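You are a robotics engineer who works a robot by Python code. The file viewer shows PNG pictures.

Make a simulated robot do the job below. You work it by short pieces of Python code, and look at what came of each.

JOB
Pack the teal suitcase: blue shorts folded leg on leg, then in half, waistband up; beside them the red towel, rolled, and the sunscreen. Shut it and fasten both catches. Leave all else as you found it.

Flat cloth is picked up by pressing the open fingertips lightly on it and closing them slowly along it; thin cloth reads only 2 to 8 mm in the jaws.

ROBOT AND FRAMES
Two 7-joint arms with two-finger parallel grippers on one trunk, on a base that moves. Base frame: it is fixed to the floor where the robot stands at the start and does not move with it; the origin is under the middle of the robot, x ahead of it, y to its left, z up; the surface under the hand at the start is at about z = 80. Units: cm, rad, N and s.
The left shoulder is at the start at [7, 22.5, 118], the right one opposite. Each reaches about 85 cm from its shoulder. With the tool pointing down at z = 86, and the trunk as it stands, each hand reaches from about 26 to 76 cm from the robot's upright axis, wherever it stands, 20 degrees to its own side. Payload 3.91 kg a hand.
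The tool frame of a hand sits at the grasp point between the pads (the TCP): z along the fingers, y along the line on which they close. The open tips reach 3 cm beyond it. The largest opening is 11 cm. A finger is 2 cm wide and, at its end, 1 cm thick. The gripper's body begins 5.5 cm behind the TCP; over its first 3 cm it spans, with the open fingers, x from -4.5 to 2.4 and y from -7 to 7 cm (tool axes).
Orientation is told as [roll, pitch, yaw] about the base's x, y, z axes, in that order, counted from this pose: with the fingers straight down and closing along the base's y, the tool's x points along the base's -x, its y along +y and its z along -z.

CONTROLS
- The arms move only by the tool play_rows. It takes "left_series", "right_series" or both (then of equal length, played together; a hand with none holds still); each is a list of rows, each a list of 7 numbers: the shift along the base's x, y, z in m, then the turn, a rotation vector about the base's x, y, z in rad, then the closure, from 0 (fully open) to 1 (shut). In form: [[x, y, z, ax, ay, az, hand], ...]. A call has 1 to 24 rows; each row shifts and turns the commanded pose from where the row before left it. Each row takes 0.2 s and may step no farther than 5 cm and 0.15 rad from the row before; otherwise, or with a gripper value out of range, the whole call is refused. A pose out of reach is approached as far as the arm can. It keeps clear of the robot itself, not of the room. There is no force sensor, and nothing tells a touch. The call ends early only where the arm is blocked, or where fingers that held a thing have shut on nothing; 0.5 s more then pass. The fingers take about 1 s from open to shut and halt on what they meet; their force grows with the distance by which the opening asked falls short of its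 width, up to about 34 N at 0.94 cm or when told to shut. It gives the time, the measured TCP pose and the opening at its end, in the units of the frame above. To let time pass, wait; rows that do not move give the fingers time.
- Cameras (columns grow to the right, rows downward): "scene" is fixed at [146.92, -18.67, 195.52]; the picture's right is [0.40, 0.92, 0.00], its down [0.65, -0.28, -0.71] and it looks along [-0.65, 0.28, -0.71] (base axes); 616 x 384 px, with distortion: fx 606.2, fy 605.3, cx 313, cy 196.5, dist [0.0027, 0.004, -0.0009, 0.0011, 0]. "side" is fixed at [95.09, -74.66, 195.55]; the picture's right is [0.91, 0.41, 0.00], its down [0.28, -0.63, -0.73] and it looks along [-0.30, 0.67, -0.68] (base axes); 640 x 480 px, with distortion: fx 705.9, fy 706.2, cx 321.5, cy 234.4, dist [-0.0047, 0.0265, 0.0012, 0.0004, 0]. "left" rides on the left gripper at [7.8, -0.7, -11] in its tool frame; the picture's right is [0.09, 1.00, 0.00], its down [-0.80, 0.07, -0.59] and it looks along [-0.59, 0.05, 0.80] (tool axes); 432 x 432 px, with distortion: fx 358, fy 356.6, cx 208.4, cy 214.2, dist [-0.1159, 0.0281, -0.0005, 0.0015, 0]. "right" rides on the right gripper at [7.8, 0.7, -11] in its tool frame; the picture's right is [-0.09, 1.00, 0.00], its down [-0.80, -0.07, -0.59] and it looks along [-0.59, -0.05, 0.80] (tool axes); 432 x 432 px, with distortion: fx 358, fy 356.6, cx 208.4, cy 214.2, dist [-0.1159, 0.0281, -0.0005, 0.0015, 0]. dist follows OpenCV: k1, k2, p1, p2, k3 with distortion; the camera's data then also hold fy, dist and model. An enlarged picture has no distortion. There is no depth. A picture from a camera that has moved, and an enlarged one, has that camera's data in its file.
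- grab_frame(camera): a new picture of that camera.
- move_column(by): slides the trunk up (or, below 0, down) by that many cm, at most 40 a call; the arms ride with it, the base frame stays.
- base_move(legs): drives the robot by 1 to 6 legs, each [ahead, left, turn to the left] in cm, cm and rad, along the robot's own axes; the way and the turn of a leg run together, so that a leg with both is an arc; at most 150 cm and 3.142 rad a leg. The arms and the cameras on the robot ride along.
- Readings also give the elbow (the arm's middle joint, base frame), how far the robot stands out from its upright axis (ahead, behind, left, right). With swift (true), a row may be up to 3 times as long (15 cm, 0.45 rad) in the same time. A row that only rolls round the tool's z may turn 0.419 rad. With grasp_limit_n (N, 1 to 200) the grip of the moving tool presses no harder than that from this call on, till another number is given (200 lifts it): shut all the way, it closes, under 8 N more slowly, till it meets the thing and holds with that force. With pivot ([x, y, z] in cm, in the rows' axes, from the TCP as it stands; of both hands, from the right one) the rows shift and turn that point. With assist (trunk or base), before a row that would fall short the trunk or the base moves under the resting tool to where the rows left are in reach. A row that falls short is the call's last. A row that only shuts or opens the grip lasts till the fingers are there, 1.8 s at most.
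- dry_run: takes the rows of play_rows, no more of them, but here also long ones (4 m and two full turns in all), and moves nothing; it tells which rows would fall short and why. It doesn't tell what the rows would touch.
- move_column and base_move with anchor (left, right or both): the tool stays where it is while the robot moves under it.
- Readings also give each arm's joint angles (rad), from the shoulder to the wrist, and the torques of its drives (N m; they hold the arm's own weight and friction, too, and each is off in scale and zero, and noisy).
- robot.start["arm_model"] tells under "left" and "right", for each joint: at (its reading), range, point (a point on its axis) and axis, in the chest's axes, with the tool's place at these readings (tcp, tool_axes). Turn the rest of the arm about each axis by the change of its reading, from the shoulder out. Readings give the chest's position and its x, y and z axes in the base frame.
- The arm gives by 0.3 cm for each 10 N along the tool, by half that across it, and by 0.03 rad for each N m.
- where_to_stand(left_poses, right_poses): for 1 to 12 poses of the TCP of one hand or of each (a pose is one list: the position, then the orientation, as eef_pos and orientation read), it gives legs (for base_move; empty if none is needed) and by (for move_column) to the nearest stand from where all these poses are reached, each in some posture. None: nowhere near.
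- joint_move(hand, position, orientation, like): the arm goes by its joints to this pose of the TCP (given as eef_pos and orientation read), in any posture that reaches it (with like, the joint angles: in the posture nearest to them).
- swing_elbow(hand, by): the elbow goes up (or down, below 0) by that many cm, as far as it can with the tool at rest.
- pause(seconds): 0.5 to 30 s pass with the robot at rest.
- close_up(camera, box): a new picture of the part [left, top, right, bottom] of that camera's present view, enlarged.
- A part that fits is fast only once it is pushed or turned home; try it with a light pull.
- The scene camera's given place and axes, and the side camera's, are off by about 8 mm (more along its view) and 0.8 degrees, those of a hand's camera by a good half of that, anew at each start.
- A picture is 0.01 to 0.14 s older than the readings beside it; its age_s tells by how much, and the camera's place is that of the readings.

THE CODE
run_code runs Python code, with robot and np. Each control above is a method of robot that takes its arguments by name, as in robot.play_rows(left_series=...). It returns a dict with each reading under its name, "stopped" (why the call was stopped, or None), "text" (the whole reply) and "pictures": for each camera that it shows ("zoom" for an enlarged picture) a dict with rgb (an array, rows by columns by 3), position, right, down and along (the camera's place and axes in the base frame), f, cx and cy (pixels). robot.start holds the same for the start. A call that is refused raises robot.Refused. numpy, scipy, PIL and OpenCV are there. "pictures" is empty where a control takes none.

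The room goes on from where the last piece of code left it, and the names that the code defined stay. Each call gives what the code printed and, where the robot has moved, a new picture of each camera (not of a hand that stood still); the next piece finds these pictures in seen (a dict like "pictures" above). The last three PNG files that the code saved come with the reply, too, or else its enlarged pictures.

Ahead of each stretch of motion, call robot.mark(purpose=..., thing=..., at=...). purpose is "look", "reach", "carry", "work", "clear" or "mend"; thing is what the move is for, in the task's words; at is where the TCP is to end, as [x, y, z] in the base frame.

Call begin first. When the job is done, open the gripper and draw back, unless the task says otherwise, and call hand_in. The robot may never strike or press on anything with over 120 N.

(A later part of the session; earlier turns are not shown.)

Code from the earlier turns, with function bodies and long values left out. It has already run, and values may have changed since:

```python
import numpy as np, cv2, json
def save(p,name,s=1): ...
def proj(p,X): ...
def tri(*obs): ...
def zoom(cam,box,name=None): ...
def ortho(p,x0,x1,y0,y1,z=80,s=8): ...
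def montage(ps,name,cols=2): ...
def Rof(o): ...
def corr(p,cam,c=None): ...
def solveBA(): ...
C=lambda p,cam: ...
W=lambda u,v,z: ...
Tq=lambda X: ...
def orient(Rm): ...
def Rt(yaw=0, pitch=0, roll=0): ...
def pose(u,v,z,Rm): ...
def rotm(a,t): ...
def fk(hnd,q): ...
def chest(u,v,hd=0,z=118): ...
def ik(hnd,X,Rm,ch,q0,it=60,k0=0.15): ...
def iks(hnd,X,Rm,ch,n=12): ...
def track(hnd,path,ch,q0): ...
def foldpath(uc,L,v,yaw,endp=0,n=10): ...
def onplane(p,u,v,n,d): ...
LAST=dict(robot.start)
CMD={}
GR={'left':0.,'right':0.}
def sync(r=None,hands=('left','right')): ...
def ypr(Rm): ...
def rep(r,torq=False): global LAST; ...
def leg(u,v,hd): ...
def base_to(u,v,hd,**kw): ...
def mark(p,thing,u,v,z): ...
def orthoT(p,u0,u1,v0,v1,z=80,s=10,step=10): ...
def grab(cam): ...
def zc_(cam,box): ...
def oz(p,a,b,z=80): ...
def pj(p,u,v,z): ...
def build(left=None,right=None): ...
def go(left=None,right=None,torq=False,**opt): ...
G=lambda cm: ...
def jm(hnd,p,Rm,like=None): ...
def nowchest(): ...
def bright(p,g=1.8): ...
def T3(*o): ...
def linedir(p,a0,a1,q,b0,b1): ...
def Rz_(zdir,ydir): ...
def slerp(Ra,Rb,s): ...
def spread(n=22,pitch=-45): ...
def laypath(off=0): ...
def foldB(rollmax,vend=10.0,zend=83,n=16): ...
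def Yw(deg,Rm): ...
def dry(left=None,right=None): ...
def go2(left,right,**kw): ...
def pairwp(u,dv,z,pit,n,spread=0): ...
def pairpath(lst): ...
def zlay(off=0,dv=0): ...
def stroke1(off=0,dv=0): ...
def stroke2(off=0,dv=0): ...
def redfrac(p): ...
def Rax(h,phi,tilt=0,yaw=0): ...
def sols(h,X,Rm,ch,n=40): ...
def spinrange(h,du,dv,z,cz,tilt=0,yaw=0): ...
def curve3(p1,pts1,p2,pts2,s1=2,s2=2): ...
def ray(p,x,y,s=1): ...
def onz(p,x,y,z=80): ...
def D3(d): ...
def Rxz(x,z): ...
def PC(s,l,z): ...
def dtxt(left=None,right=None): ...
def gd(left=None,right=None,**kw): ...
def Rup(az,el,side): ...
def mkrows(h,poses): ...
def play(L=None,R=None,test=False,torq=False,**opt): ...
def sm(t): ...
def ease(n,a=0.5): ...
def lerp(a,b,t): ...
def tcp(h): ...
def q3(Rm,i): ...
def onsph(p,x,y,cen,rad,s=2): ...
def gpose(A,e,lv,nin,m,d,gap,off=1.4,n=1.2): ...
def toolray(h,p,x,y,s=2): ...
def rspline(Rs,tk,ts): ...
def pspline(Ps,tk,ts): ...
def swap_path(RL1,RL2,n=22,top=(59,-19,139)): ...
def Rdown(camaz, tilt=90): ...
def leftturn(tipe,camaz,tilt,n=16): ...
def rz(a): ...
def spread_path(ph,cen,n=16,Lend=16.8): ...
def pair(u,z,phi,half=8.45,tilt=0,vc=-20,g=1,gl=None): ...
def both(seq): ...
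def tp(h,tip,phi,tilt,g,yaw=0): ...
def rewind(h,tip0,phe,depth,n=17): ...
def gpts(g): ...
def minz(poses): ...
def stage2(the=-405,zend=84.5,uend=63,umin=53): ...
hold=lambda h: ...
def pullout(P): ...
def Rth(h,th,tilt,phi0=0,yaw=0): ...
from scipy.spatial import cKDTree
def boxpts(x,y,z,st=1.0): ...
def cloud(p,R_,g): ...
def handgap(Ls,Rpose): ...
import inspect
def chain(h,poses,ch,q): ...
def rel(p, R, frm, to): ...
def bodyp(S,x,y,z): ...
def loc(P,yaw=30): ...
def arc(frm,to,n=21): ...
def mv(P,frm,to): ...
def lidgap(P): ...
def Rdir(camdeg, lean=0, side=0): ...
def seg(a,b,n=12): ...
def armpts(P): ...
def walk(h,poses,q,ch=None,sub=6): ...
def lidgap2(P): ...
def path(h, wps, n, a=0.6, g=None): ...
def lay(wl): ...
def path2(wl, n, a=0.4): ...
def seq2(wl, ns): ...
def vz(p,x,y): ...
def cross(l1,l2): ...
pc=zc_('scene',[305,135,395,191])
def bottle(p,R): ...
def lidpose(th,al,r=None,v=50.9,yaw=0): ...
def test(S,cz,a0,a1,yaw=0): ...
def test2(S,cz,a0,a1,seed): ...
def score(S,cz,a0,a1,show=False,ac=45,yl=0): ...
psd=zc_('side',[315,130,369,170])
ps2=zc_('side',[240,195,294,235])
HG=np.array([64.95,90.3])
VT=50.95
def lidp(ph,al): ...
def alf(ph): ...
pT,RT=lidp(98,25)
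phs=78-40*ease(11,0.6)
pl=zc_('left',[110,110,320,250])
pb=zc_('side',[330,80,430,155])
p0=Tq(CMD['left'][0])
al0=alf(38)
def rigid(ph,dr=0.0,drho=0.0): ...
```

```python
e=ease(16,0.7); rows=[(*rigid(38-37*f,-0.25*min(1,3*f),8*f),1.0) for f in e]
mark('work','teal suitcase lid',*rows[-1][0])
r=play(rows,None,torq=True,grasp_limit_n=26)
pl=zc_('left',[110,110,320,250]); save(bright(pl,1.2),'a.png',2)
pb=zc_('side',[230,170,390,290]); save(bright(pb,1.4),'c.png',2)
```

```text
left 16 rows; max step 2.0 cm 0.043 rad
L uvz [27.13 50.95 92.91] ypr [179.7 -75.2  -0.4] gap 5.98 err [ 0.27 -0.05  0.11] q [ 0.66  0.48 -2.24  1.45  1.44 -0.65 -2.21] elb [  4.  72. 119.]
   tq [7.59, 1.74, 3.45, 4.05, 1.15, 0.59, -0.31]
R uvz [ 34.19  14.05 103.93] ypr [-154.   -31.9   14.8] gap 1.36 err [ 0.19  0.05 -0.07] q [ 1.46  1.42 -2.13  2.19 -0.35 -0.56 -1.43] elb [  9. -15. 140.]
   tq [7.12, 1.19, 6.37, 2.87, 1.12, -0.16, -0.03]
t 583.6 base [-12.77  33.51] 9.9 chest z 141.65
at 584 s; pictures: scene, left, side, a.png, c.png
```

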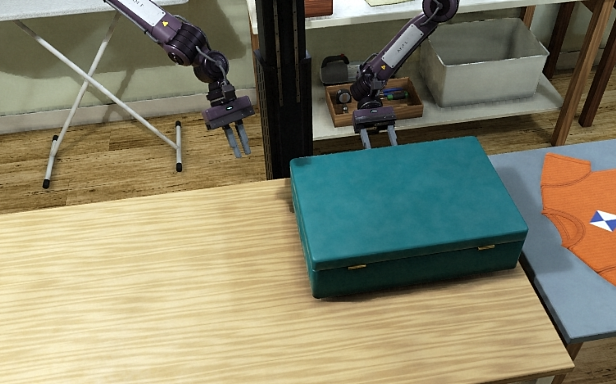

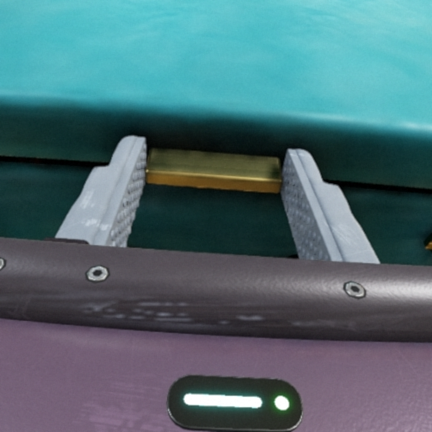

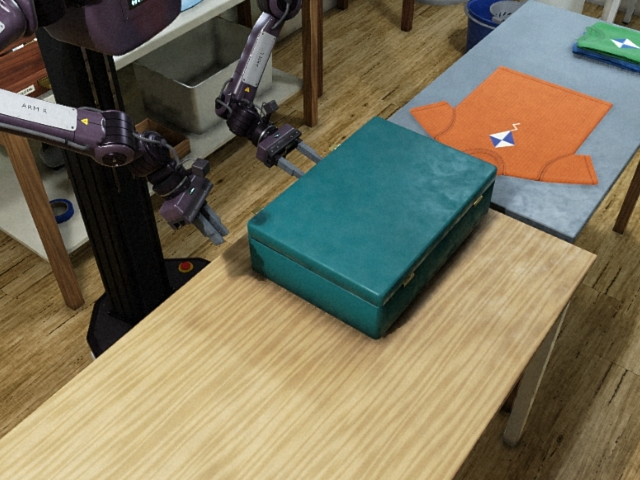

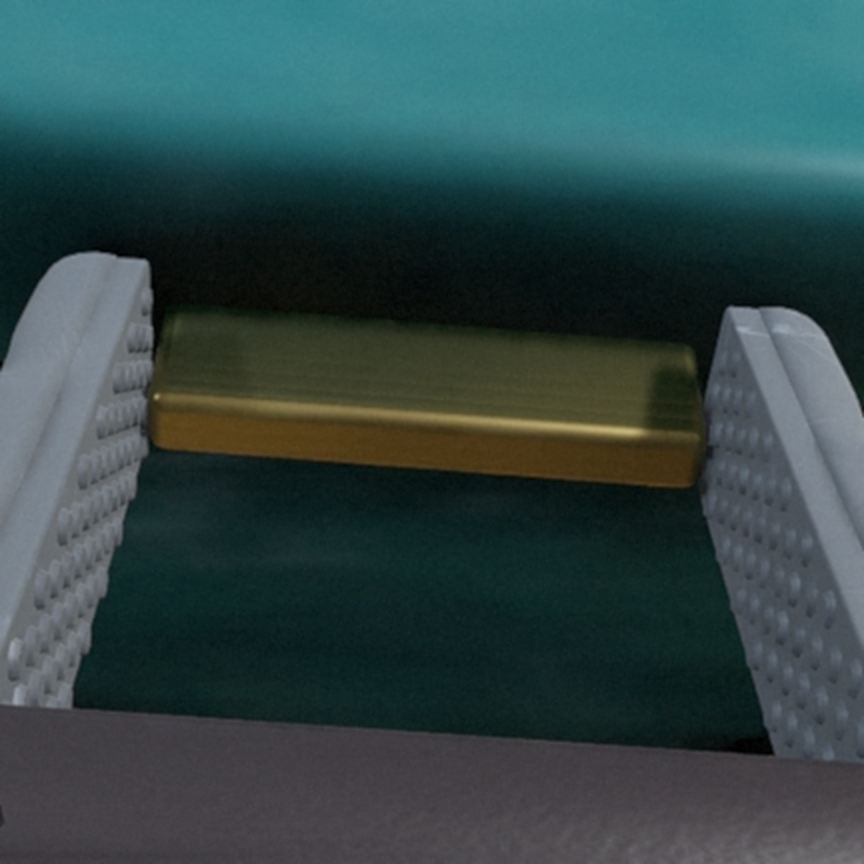

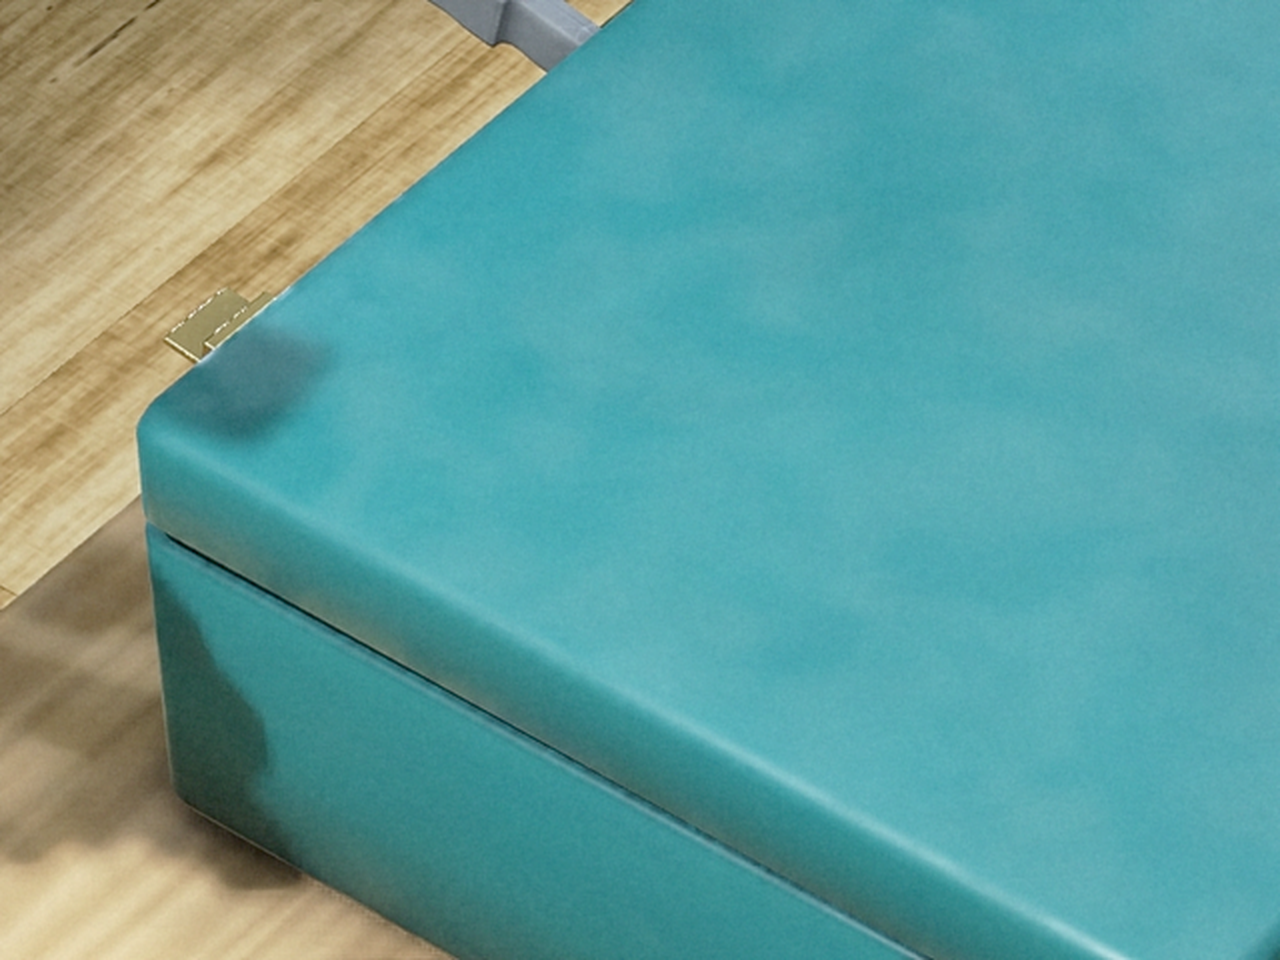

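```python
print('right catch tip (scene+side)',T3((pc,185,314,2),(ps2,262,408,2)),T3((pc,322,300,2),(ps2,436,259,2)))
print('hook top inner',T3((pc,201,352,2),(ps2,411,442,2)),T3((pc,335,337,2),(ps2,590,293,2)))
pa=zc_('scene',[275,140,355,190]); save(bright(pa,1.4),'a.png',2)
prr=grab('right'); save(bright(prr,1.5),'b.png',2)
pl=grab('left'); save(bright(pl,1.8),'c.png',2)
```

```text
right catch tip (scene+side) (array([24.42, 34.89, 87.85]), [0.09, 0.09]) (array([24.24, 37.7 , 87.64]), [0.12, 0.12])
hook top inner (array([26.38, 34.85, 88.51]), [0.06, 0.06]) (array([26.38, 37.54, 88.48]), [0.09, 0.09])
at 584 s; pictures: a.png, b.png, c.png
```

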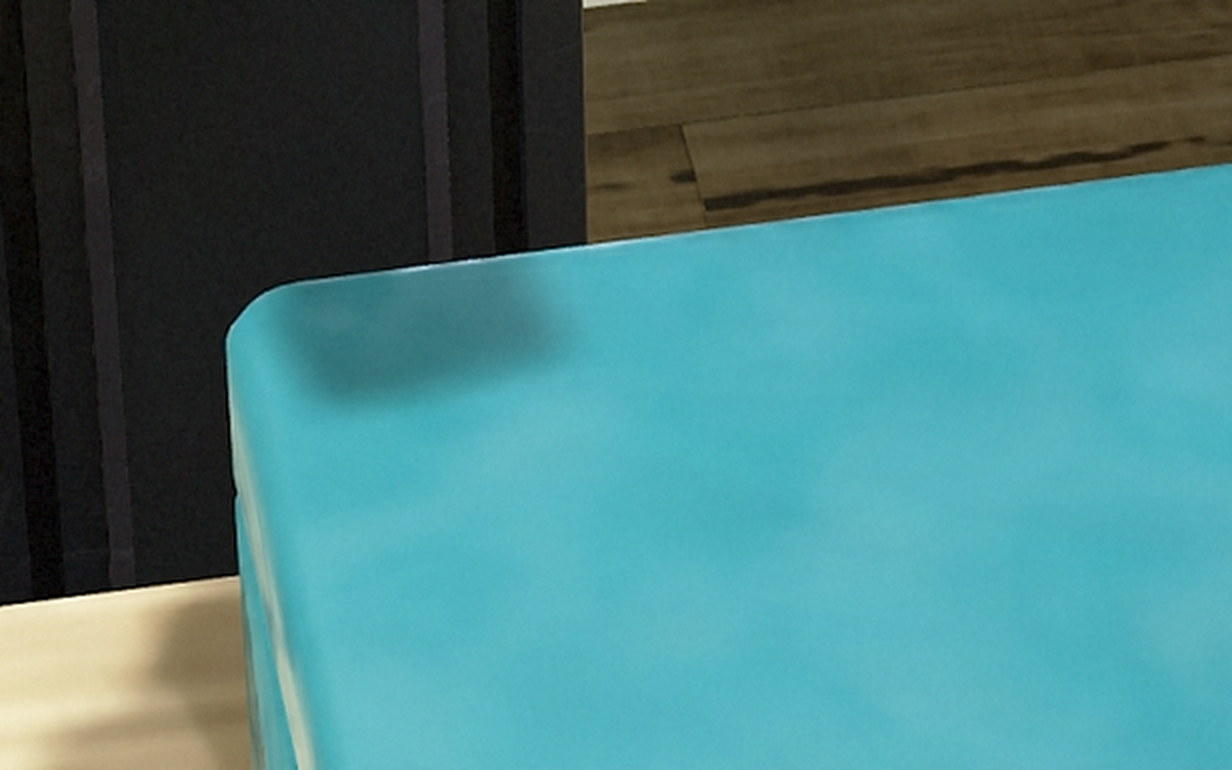

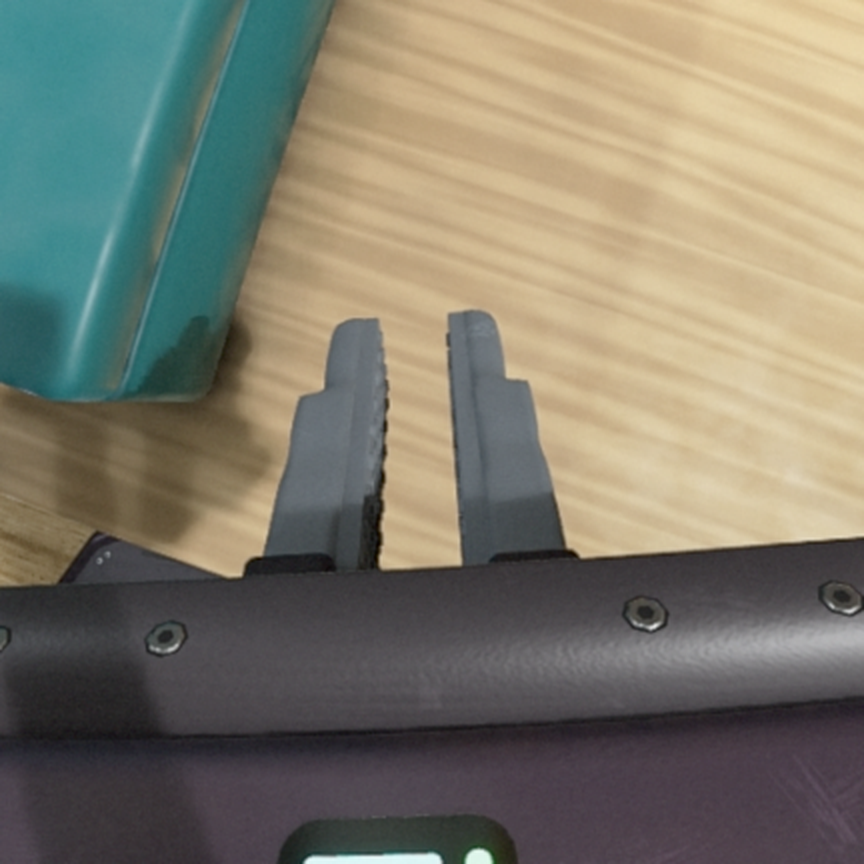

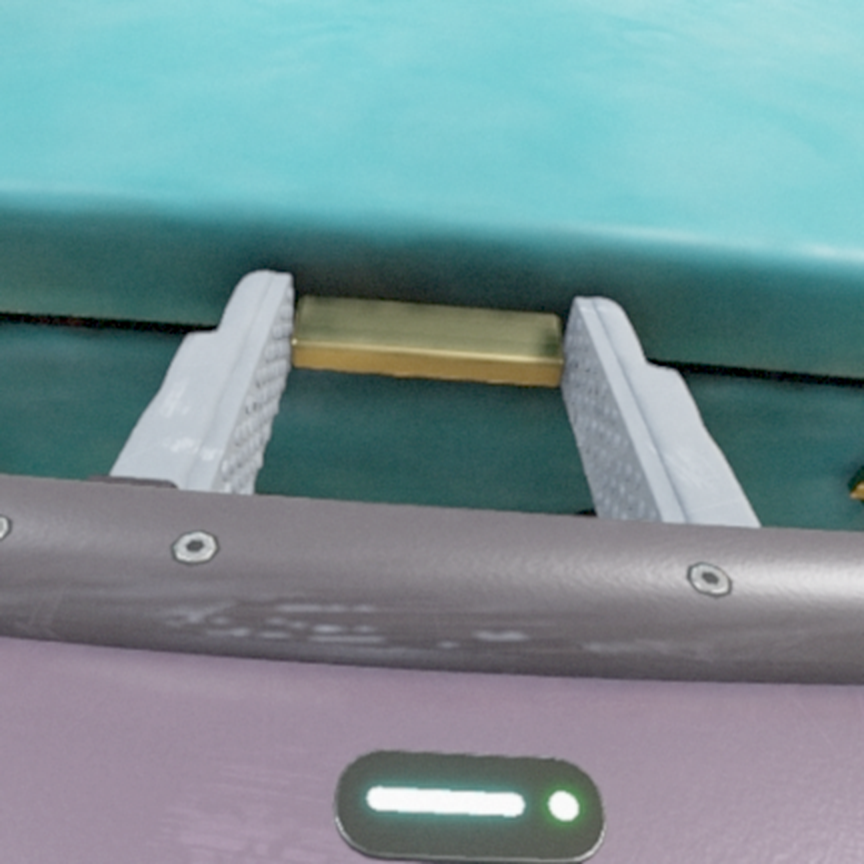

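```python
pE=Tq(CMD['left'][0]); RE=CMD['left'][1]; zE=q3(RE,2)
pS=pE+np.array([0.15,0,-0.42])
L1=[(pE+(pS-pE)*0.6,RE,1.0),(pS,RE,1.0),(pS,RE,G(8))]
RC=Rdir(0,62); pFront=np.array([17.5,66.3,89.5])
keep=(dict(CMD),dict(GR))
CMD['left']=(W(*pS),RE); GR['left']=G(8)
L2=path('left',[(pS-4.5*zE,RE),((18,58,92.5),Rdir(0,68)),(pFront,RC)],12,0.6,g=G(1.3))
for i in range(3): L2[i]=(L2[i][0],L2[i][1],G(8))
CMD.update(keep[0]); GR.update(keep[1])
RP=Rdir(25,28); pPr=np.array([37,50.5,98.3])
R2=path('right',[((35.5,32,104),Rdir(24,31)),((36.7,48,101.5),RP),(pPr,RP)],12,0.6)
print('hands',[float(handgap([a],b)[0]) for a,b in zip(L2,R2)])
oL=walk('left',[(tcp('left'),RE)]+[(a[0],a[1]) for a in L2[1::2]],np.array(LAST['left_joint angles']),None,2); oR=walk('right',[(tcp('right'),CMD['right'][1])]+[(a[0],a[1]) for a in R2[1::2]],np.array(LAST['right_joint angles']),None,2)
for a,b in zip(oL,oR): print(np.round(a[0],2),np.round(b[0],2),'axis gap %.1f'%cKDTree(armpts(a[3])).query(armpts(b[3]))[0].min())
print(np.round([a[0] for a in L2],1))
play(L1+L2,[(Tq(CMD['right'][0]),CMD['right'][1],GR['right'])]*3+R2,test=True)
```

```text
hands [27.5, 25.5, 23.4, 21.8, 21.5, 21.6, 21.1, 20.1, 19.1, 18.6, 18.2, 17.9]
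[ 0.42  0.59 -1.93  1.53  1.35 -0.43 -2.37] [ 1.31  1.28 -1.94  2.17 -0.46 -0.64 -1.3 ] axis gap 43.2
[ 0.25  0.66 -1.76  1.63  1.3  -0.32 -2.46] [ 1.24  1.03 -1.78  2.1  -0.68 -0.73 -1.09] axis gap 39.8
[ 0.14  0.82 -1.66  1.72  1.21 -0.26 -2.43] [ 1.2   0.73 -1.66  1.94 -0.92 -0.77 -0.88] axis gap 39.1
[ 0.1   0.94 -1.59  1.74  1.1  -0.25 -2.34] [ 1.17  0.42 -1.6   1.7  -1.04 -0.78 -0.79] axis gap 37.1
[ 0.09  1.01 -1.54  1.71  1.   -0.23 -2.24] [ 1.15  0.21 -1.58  1.45 -1.03 -0.77 -0.84] axis gap 35.9
[ 0.08  1.05 -1.5   1.68  0.94 -0.2  -2.18] [ 1.09  0.11 -1.6   1.29 -0.91 -0.77 -0.95] axis gap 34.8
[[25.9 51.  92.8]
 [24.5 51.  93.2]
 [22.9 51.  93.5]
 [21.3 51.5 93.5]
 [19.8 53.4 93.2]
 [18.5 55.9 92.9]
 [18.  58.2 92.4]
 [17.8 60.3 91.9]
 [17.6 62.2 91.2]
 [17.5 63.9 90.5]
 [17.5 65.3 89.9]
 [17.5 66.3 89.5]]
left 15 rows; max step 2.8 cm 0.034 rad
right 15 rows; max step 4.4 cm 0.017 rad
every row is in reach
at 584 s; pictures: scene, side
```

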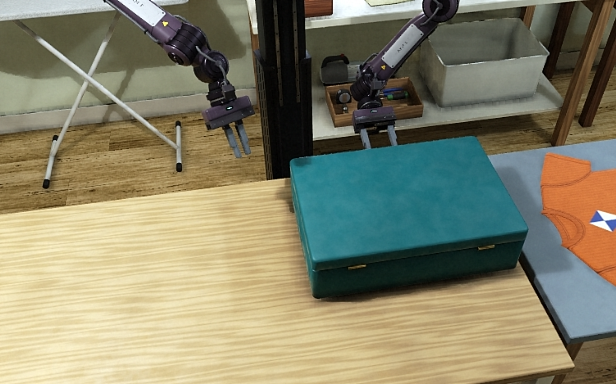

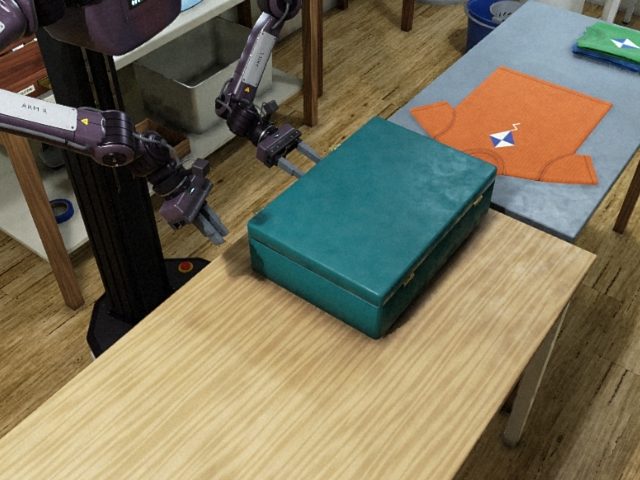

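```python
r=play(L1[:2],None)
r=play(L1[2:],None,grasp_limit_n=200)
pl=grab('left'); save(bright(pl,1.8),'c.png',2)
pb=zc_('side',[230,200,390,320]); save(bright(pb,1.4),'a.png',2)
```

```text
left 2 rows; max step 0.3 cm 0.000 rad
L uvz [27.12 50.94 92.45] ypr [179.2 -75.   -0.8] gap 5.98 err [ 0.11 -0.06  0.07] q [ 0.61  0.5  -2.17  1.44  1.4  -0.61 -2.21] elb [  2.  72. 119.]
R uvz [ 34.13  14.02 103.95] ypr [-154.   -31.9   14.8] gap 1.36 err [ 0.13  0.02 -0.05] q [ 1.46  1.42 -2.13  2.19 -0.35 -0.56 -1.43] elb [  9. -15. 140.]
t 584.4 base [-12.78  33.51] 9.9 chest z 141.69
left 1 rows; max step 0.0 cm 0.000 rad
L uvz [27.21 50.77 92.37] ypr [179.4 -75.   -0.6] gap 7.97 err [ 0.2  -0.23 -0.01] q [ 0.61  0.49 -2.17  1.43  1.4  -0.61 -2.21] elb [  3.  72. 119.]
R uvz [ 34.15  14.05 103.94] ypr [-154.   -31.9   14.8] gap 1.36 err [ 0.15  0.05 -0.06] q [ 1.46  1.42 -2.13  2.19 -0.35 -0.56 -1.43] elb [  9. -15. 140.]
t 585.9 base [-12.77  33.51] 9.9 chest z 141.68
at 586 s; pictures: scene, left, side, c.png, a.png
```

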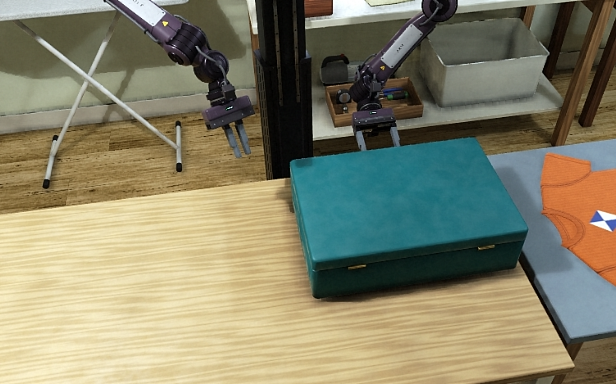

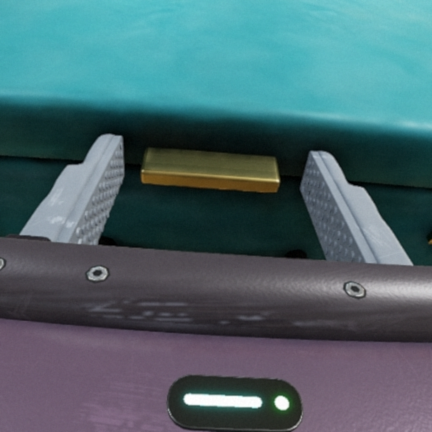

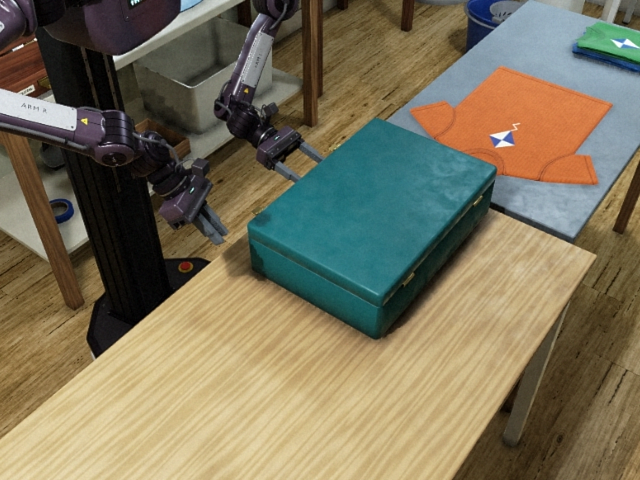

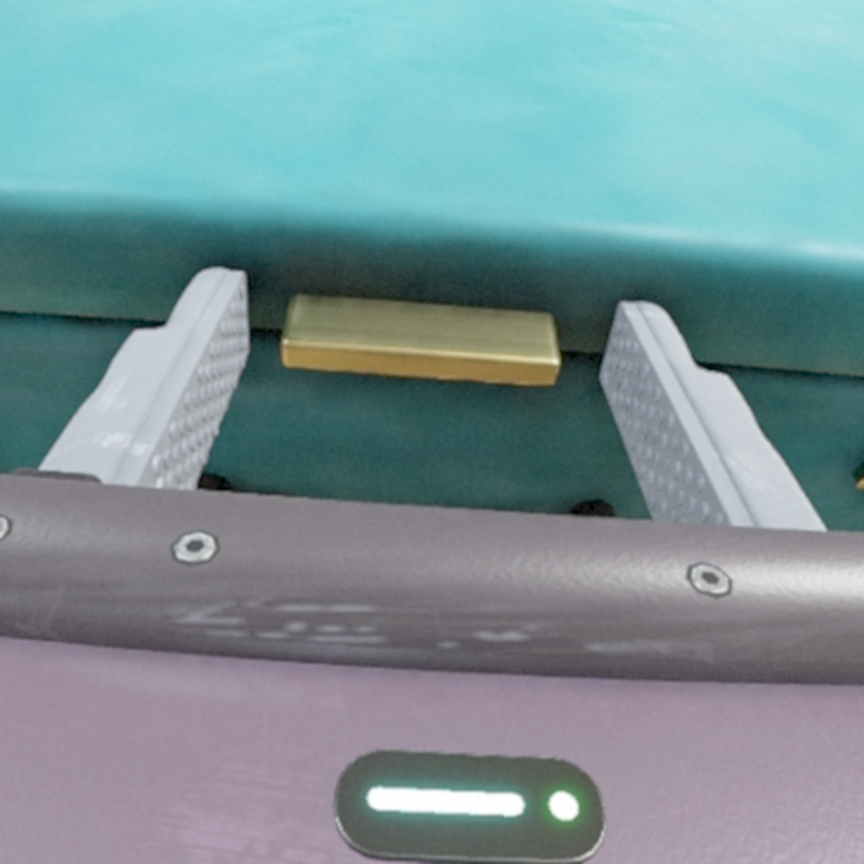

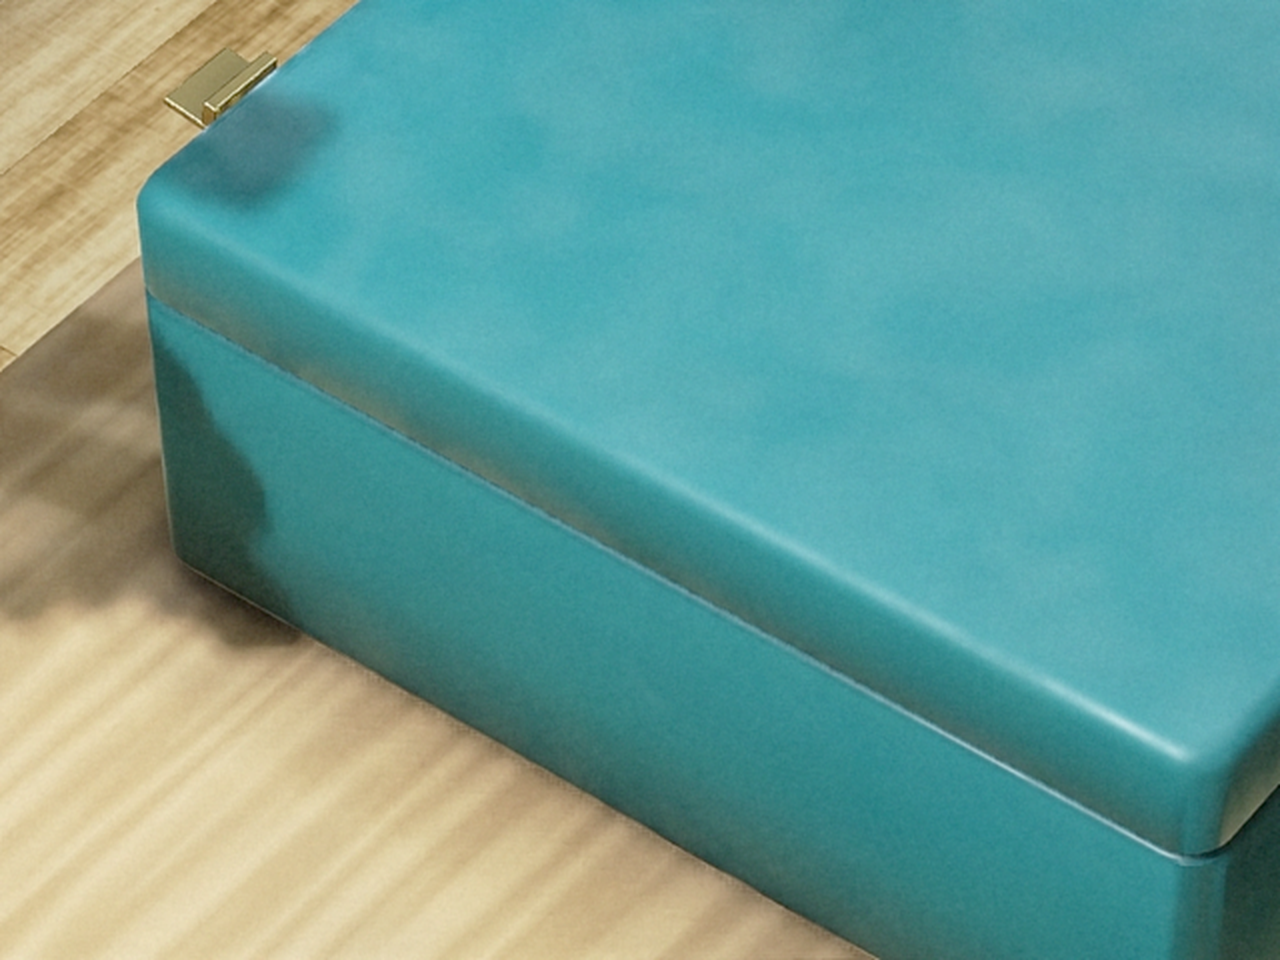

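```python
print('lid top edge (side) at z:',[np.round(oz(pb,700/2,490/2,z),1) for z in (93,94,95)],'seam',[np.round(oz(pb,700/2,597/2,z),1) for z in (90,90.5)])
mark('reach','catches',22.2,66.3,86.7)
r=play(L2,R2)
pl=grab('left'); save(bright(pl,1.6),'c.png',2)
prr=grab('right'); save(bright(prr,1.2),'b.png',2)
```

```text
lid top edge (side) at z: [array([49. , 27.4, 93. ]), array([49.6, 26.6, 94. ]), array([50.2, 25.8, 95. ])] seam [array([49.5, 26.7, 90. ]), array([49.8, 26.3, 90.5])]
left 12 rows; max step 2.8 cm 0.034 rad
right 12 rows; max step 4.4 cm 0.017 rad
L uvz [17.65 66.22 89.51] ypr [-180.   -61.8    0. ] gap 1.3 err [ 0.15 -0.08  0.01] q [ 0.28  1.04 -1.77  1.67  1.04 -0.28 -2.12] elb [-10.  82. 125.]
R uvz [37.17 50.62 98.23] ypr [-152.2  -25.2   12.8] gap 1.36 err [ 0.17  0.12 -0.07] q [ 1.27  0.06 -1.85  1.31 -0.88 -0.61 -0.72] elb [ 26.  18. 132.]
t 589.4 base [-12.77  33.51] 9.9 chest z 141.69
at 589 s; pictures: scene, right, left, side, c.png, b.png
```

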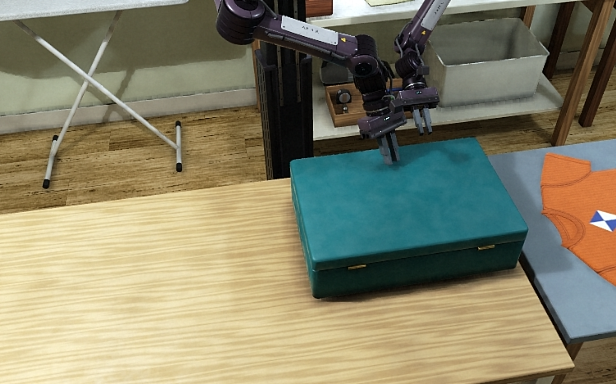

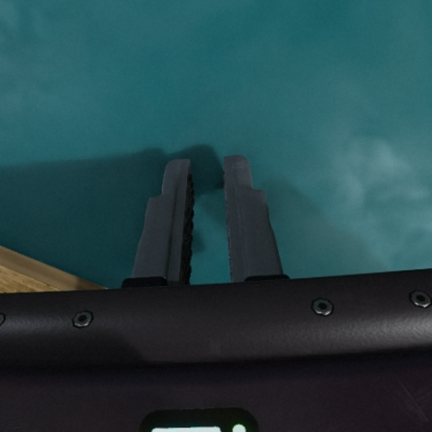

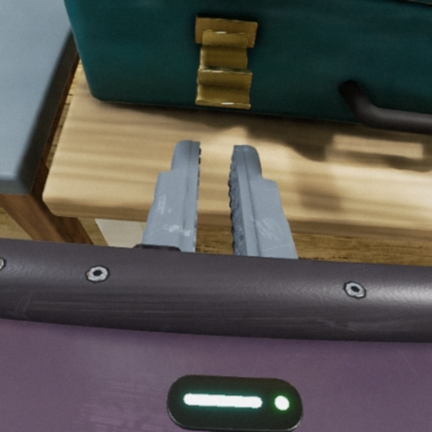

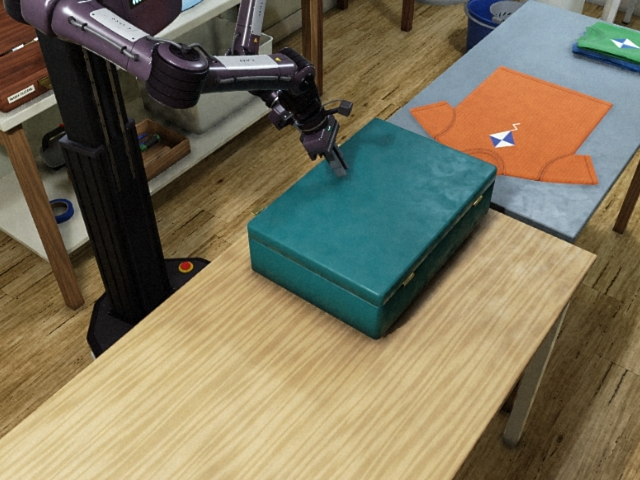

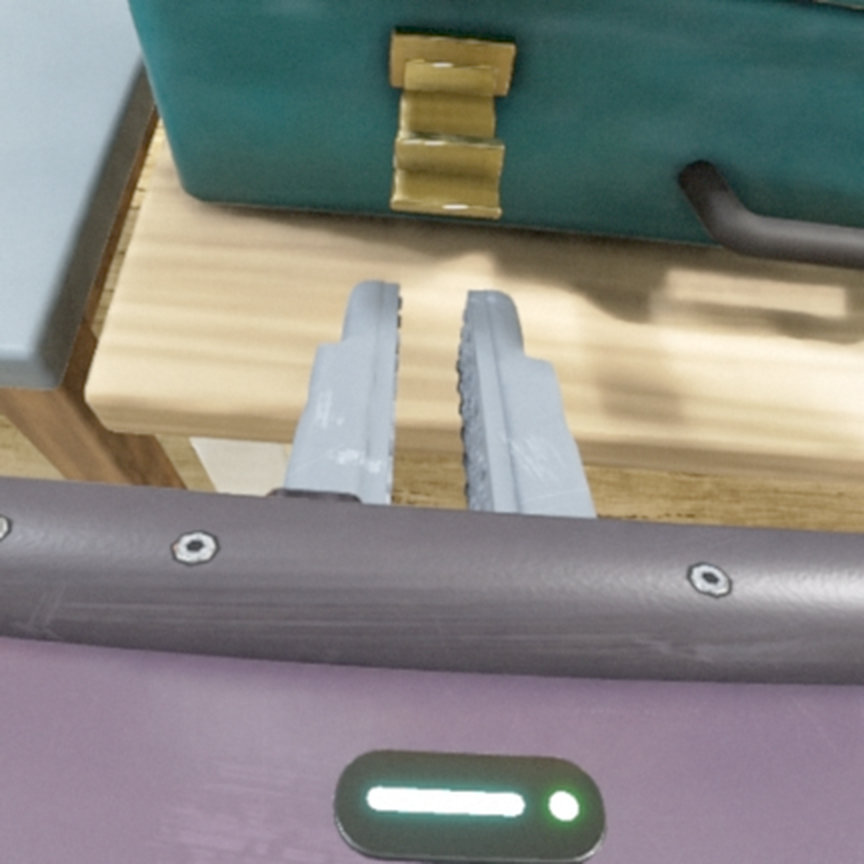

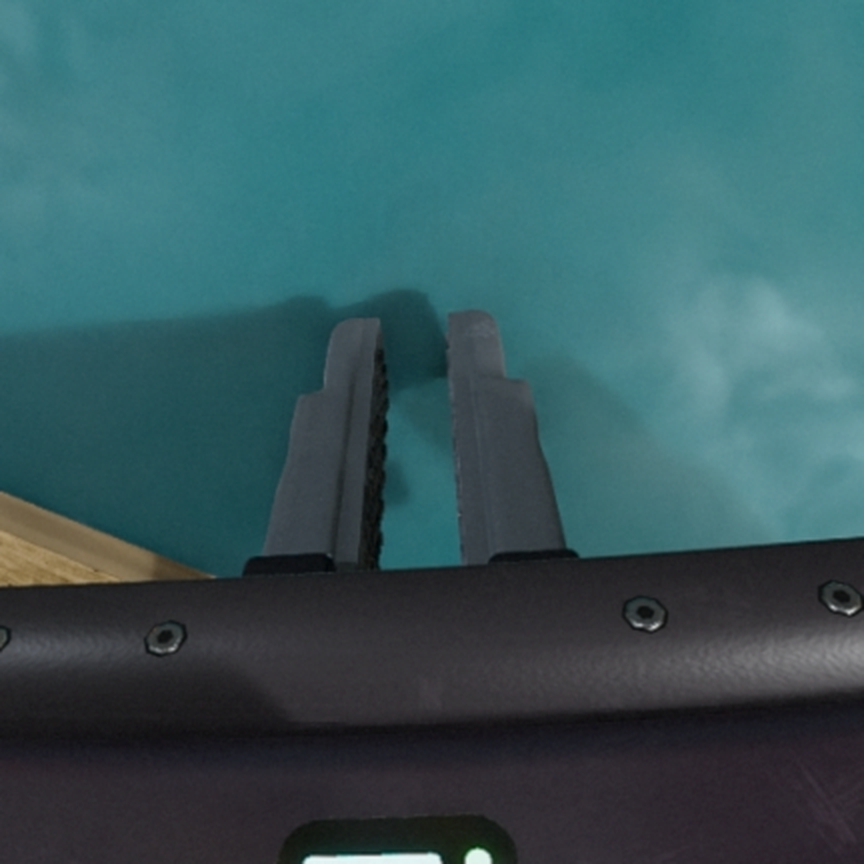

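```python
pz=zc_('left',[170,0,290,120]); save(bright(pz,1.5),'a.png',2)
def onu(p,x,y,u):
    a=oz(p,x,y,80); b=oz(p,x,y,90); t=(u-a[0])/(b[0]-a[0]); return np.round(a+(b-a)*t,2)
for nm,(x,y),u in [('tip +v',(392,207),24.1),('tip -v',(501,215),24.1),('root +v',(406,62),29.4),('root -v',(497,68),29.4),('block top',(394,35),29.7),('block bot',(390,86),29.7),('hook outer top',(397,143),25.62),('seam',(830,2),30.15),('case bottom',(350,212),30.15)]:
    print(nm,onu(pl,x/2,y/2,u))
print('tip',T3((pl,392,205,2),(psd,467,321,2)),T3((pl,501,212,2),(psd,322,444,2)))
print(Tq(pl['position']))
```

```text
tip +v [24.1  67.27 87.7 ]
tip -v [24.1  64.54 87.74]
root +v [29.4  67.22 87.95]
root -v [29.4  64.64 88.03]
block top [29.7  67.61 88.57]
block bot [29.7  67.65 86.84]
hook outer top [25.62 67.27 88.38]
seam [30.15 56.   90.82]
case bottom [30.15 68.94 80.71]
tip (array([24.28, 67.47, 87.83]), [0.26, 0.26]) (array([24.32, 64.74, 87.87]), [0.26, 0.26])
[ 11.58  67.03 101.25]
at 589 s; pictures: a.png
```

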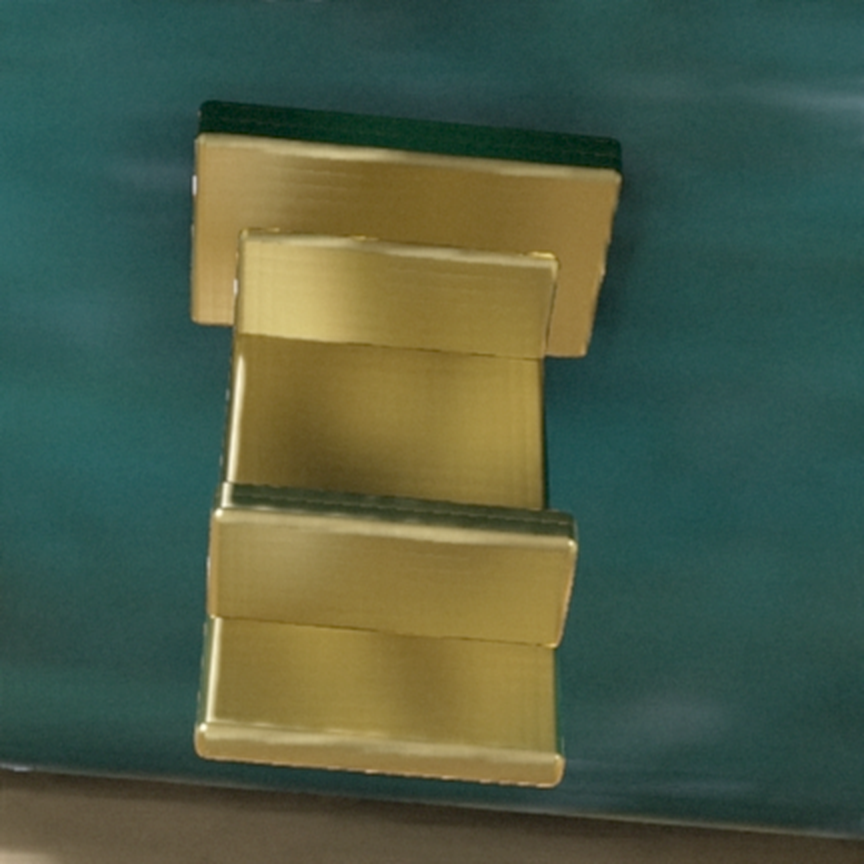

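```python
HC=np.array([29.6,87.8])
def corner(th,s=4.4,push=0.0):
    t=np.radians(th); return HC+s*np.array([-np.cos(t),np.sin(t)])+(1.25-push)*np.array([-np.sin(t),-np.cos(t)])
def tcpc(c,v,R):
    return np.array([c[0],v,c[1]])-2.93*q3(R,2)-0.95*q3(R,0)
VC=66.1
Lr=path('left',[(tcpc((22.6,86.8),VC,RC),RC),(tcpc((24.9,86.3),VC,RC),RC)],6,0.6,g=1.0)
Rr=path('right',[(np.array([37,50.5,96.7]),RP)],6,0.9)
flip=[(tcpc(corner(th),VC,RC),RC,1.0) for th in (8,20,35,50,64,76,84,88)]
play(Lr+flip,Rr+[Rr[-1]]*8,test=True)
mark('reach','catches',*Lr[-1][0])
r=play(Lr,Rr,torq=True)
pl=grab('left'); save(bright(pl,1.6),'c.png',2)
```

```text
left 14 rows; max step 1.2 cm 0.000 rad
right 14 rows; max step 0.4 cm 0.000 rad
every row is in reach
left 6 rows; max step 1.1 cm 0.000 rad
right 6 rows; max step 0.4 cm 0.000 rad
L uvz [21.94 65.94 86.87] ypr [179.9 -61.9   0.1] gap 0.0 err [ 0.08 -0.16  0.03] q [ 0.32  0.93 -1.72  1.51  0.93 -0.28 -2.05] elb [ -8.  81. 123.]
   tq [5.69, 12.23, 4.48, 3.42, 1.25, 0.55, -0.07]
R uvz [37.15 50.58 97.22] ypr [-152.1  -25.6   13. ] gap 1.36 err [0.15 0.08 0.52] q [ 1.26  0.05 -1.87  1.28 -0.84 -0.61 -0.74] elb [ 26.  18. 132.]
   tq [10.53, -1.6, 3.58, 1.4, -0.12, 0.75, 0.09]
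t 591.1 base [-12.77  33.51] 9.9 chest z 141.71
at 591 s; pictures: scene, right, left, side, c.png
```

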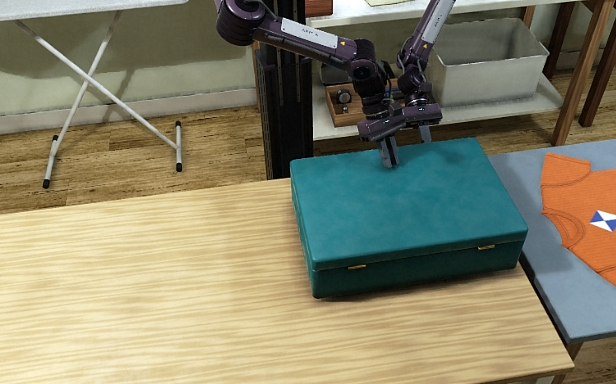

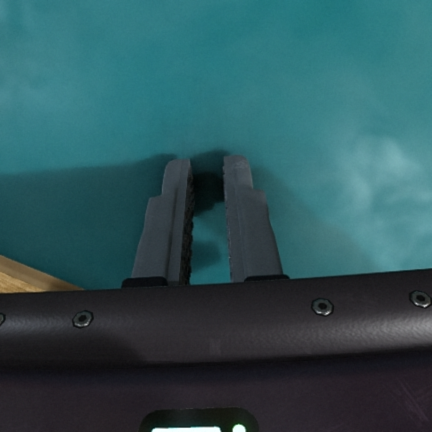

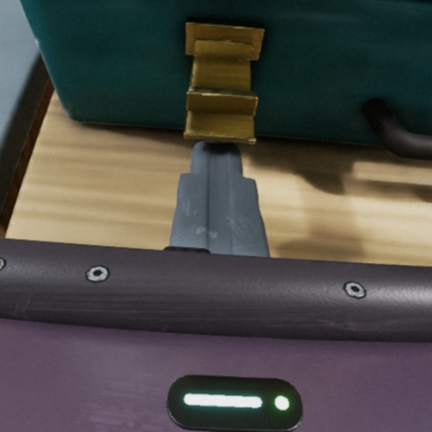

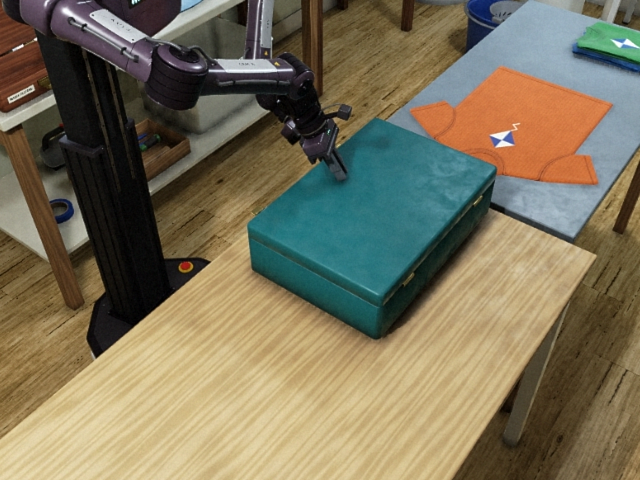

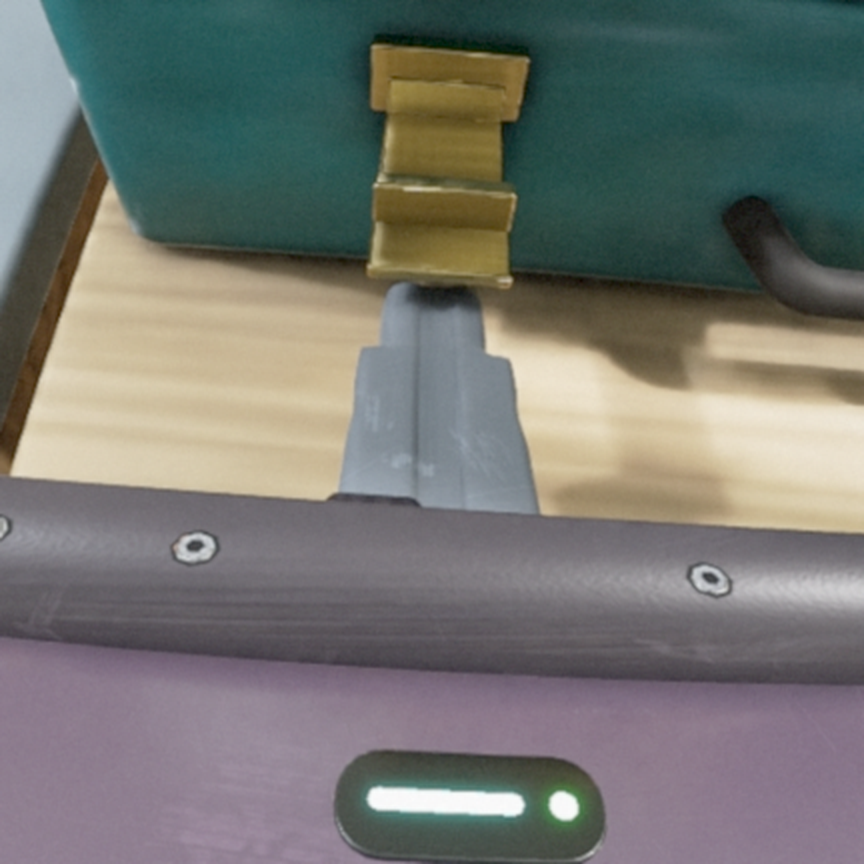

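```python
print(T3((pz,197,755,2),(pl,367,276,2)),T3((pz,560,785,2),(pl,511,289,2)),T3((pz,198,137,2),(pl,371,44,2)))
print('corner now',np.round(tcp('left')+2.93*q3(RC,2)+0.95*q3(RC,0),2))
flip=[(tcpc(corner(th),VC,RC),RC,1.0) for th in (6,18,32,46,60,72,80)]
mark('work','catches',*tcpc(corner(90),VC,RC))
r=play(flip,None,torq=True)
pl=grab('left'); save(bright(pl,1.6),'c.png',2)
pz2=zc_('left',[150,50,290,190]); save(bright(pz2,1.6),'a.png',2)
```

```text
(array([24.62, 67.33, 87.11]), [0.04, 0.04]) (array([24.51, 64.49, 87.21]), [0.01, 0.01]) (array([29.1 , 67.64, 89.05]), [0.05, 0.05])
corner now [24.98 65.94 86.33]
left 7 rows; max step 1.1 cm 0.000 rad
L uvz [24.66 65.92 92.43] ypr [-179.8  -61.8    0.3] gap 0.0 err [ 0.09 -0.18 -0.02] q [ 0.42  1.05 -1.72  1.73  0.85 -0.37 -2.09] elb [ -8.  83. 126.]
   tq [6.3, 11.26, 5.82, 3.84, 1.38, 0.51, -0.1]
R uvz [37.15 50.58 97.22] ypr [-152.2  -25.6   12.9] gap 1.36 err [0.15 0.08 0.52] q [ 1.26  0.05 -1.87  1.29 -0.85 -0.61 -0.74] elb [ 26.  18. 132.]
   tq [10.71, -1.49, 4.32, 0.98, 0.12, 0.58, 0.06]
t 593.0 base [-12.77  33.51] 9.9 chest z 141.65
at 593 s; pictures: scene, left, side, c.png, a.png
```

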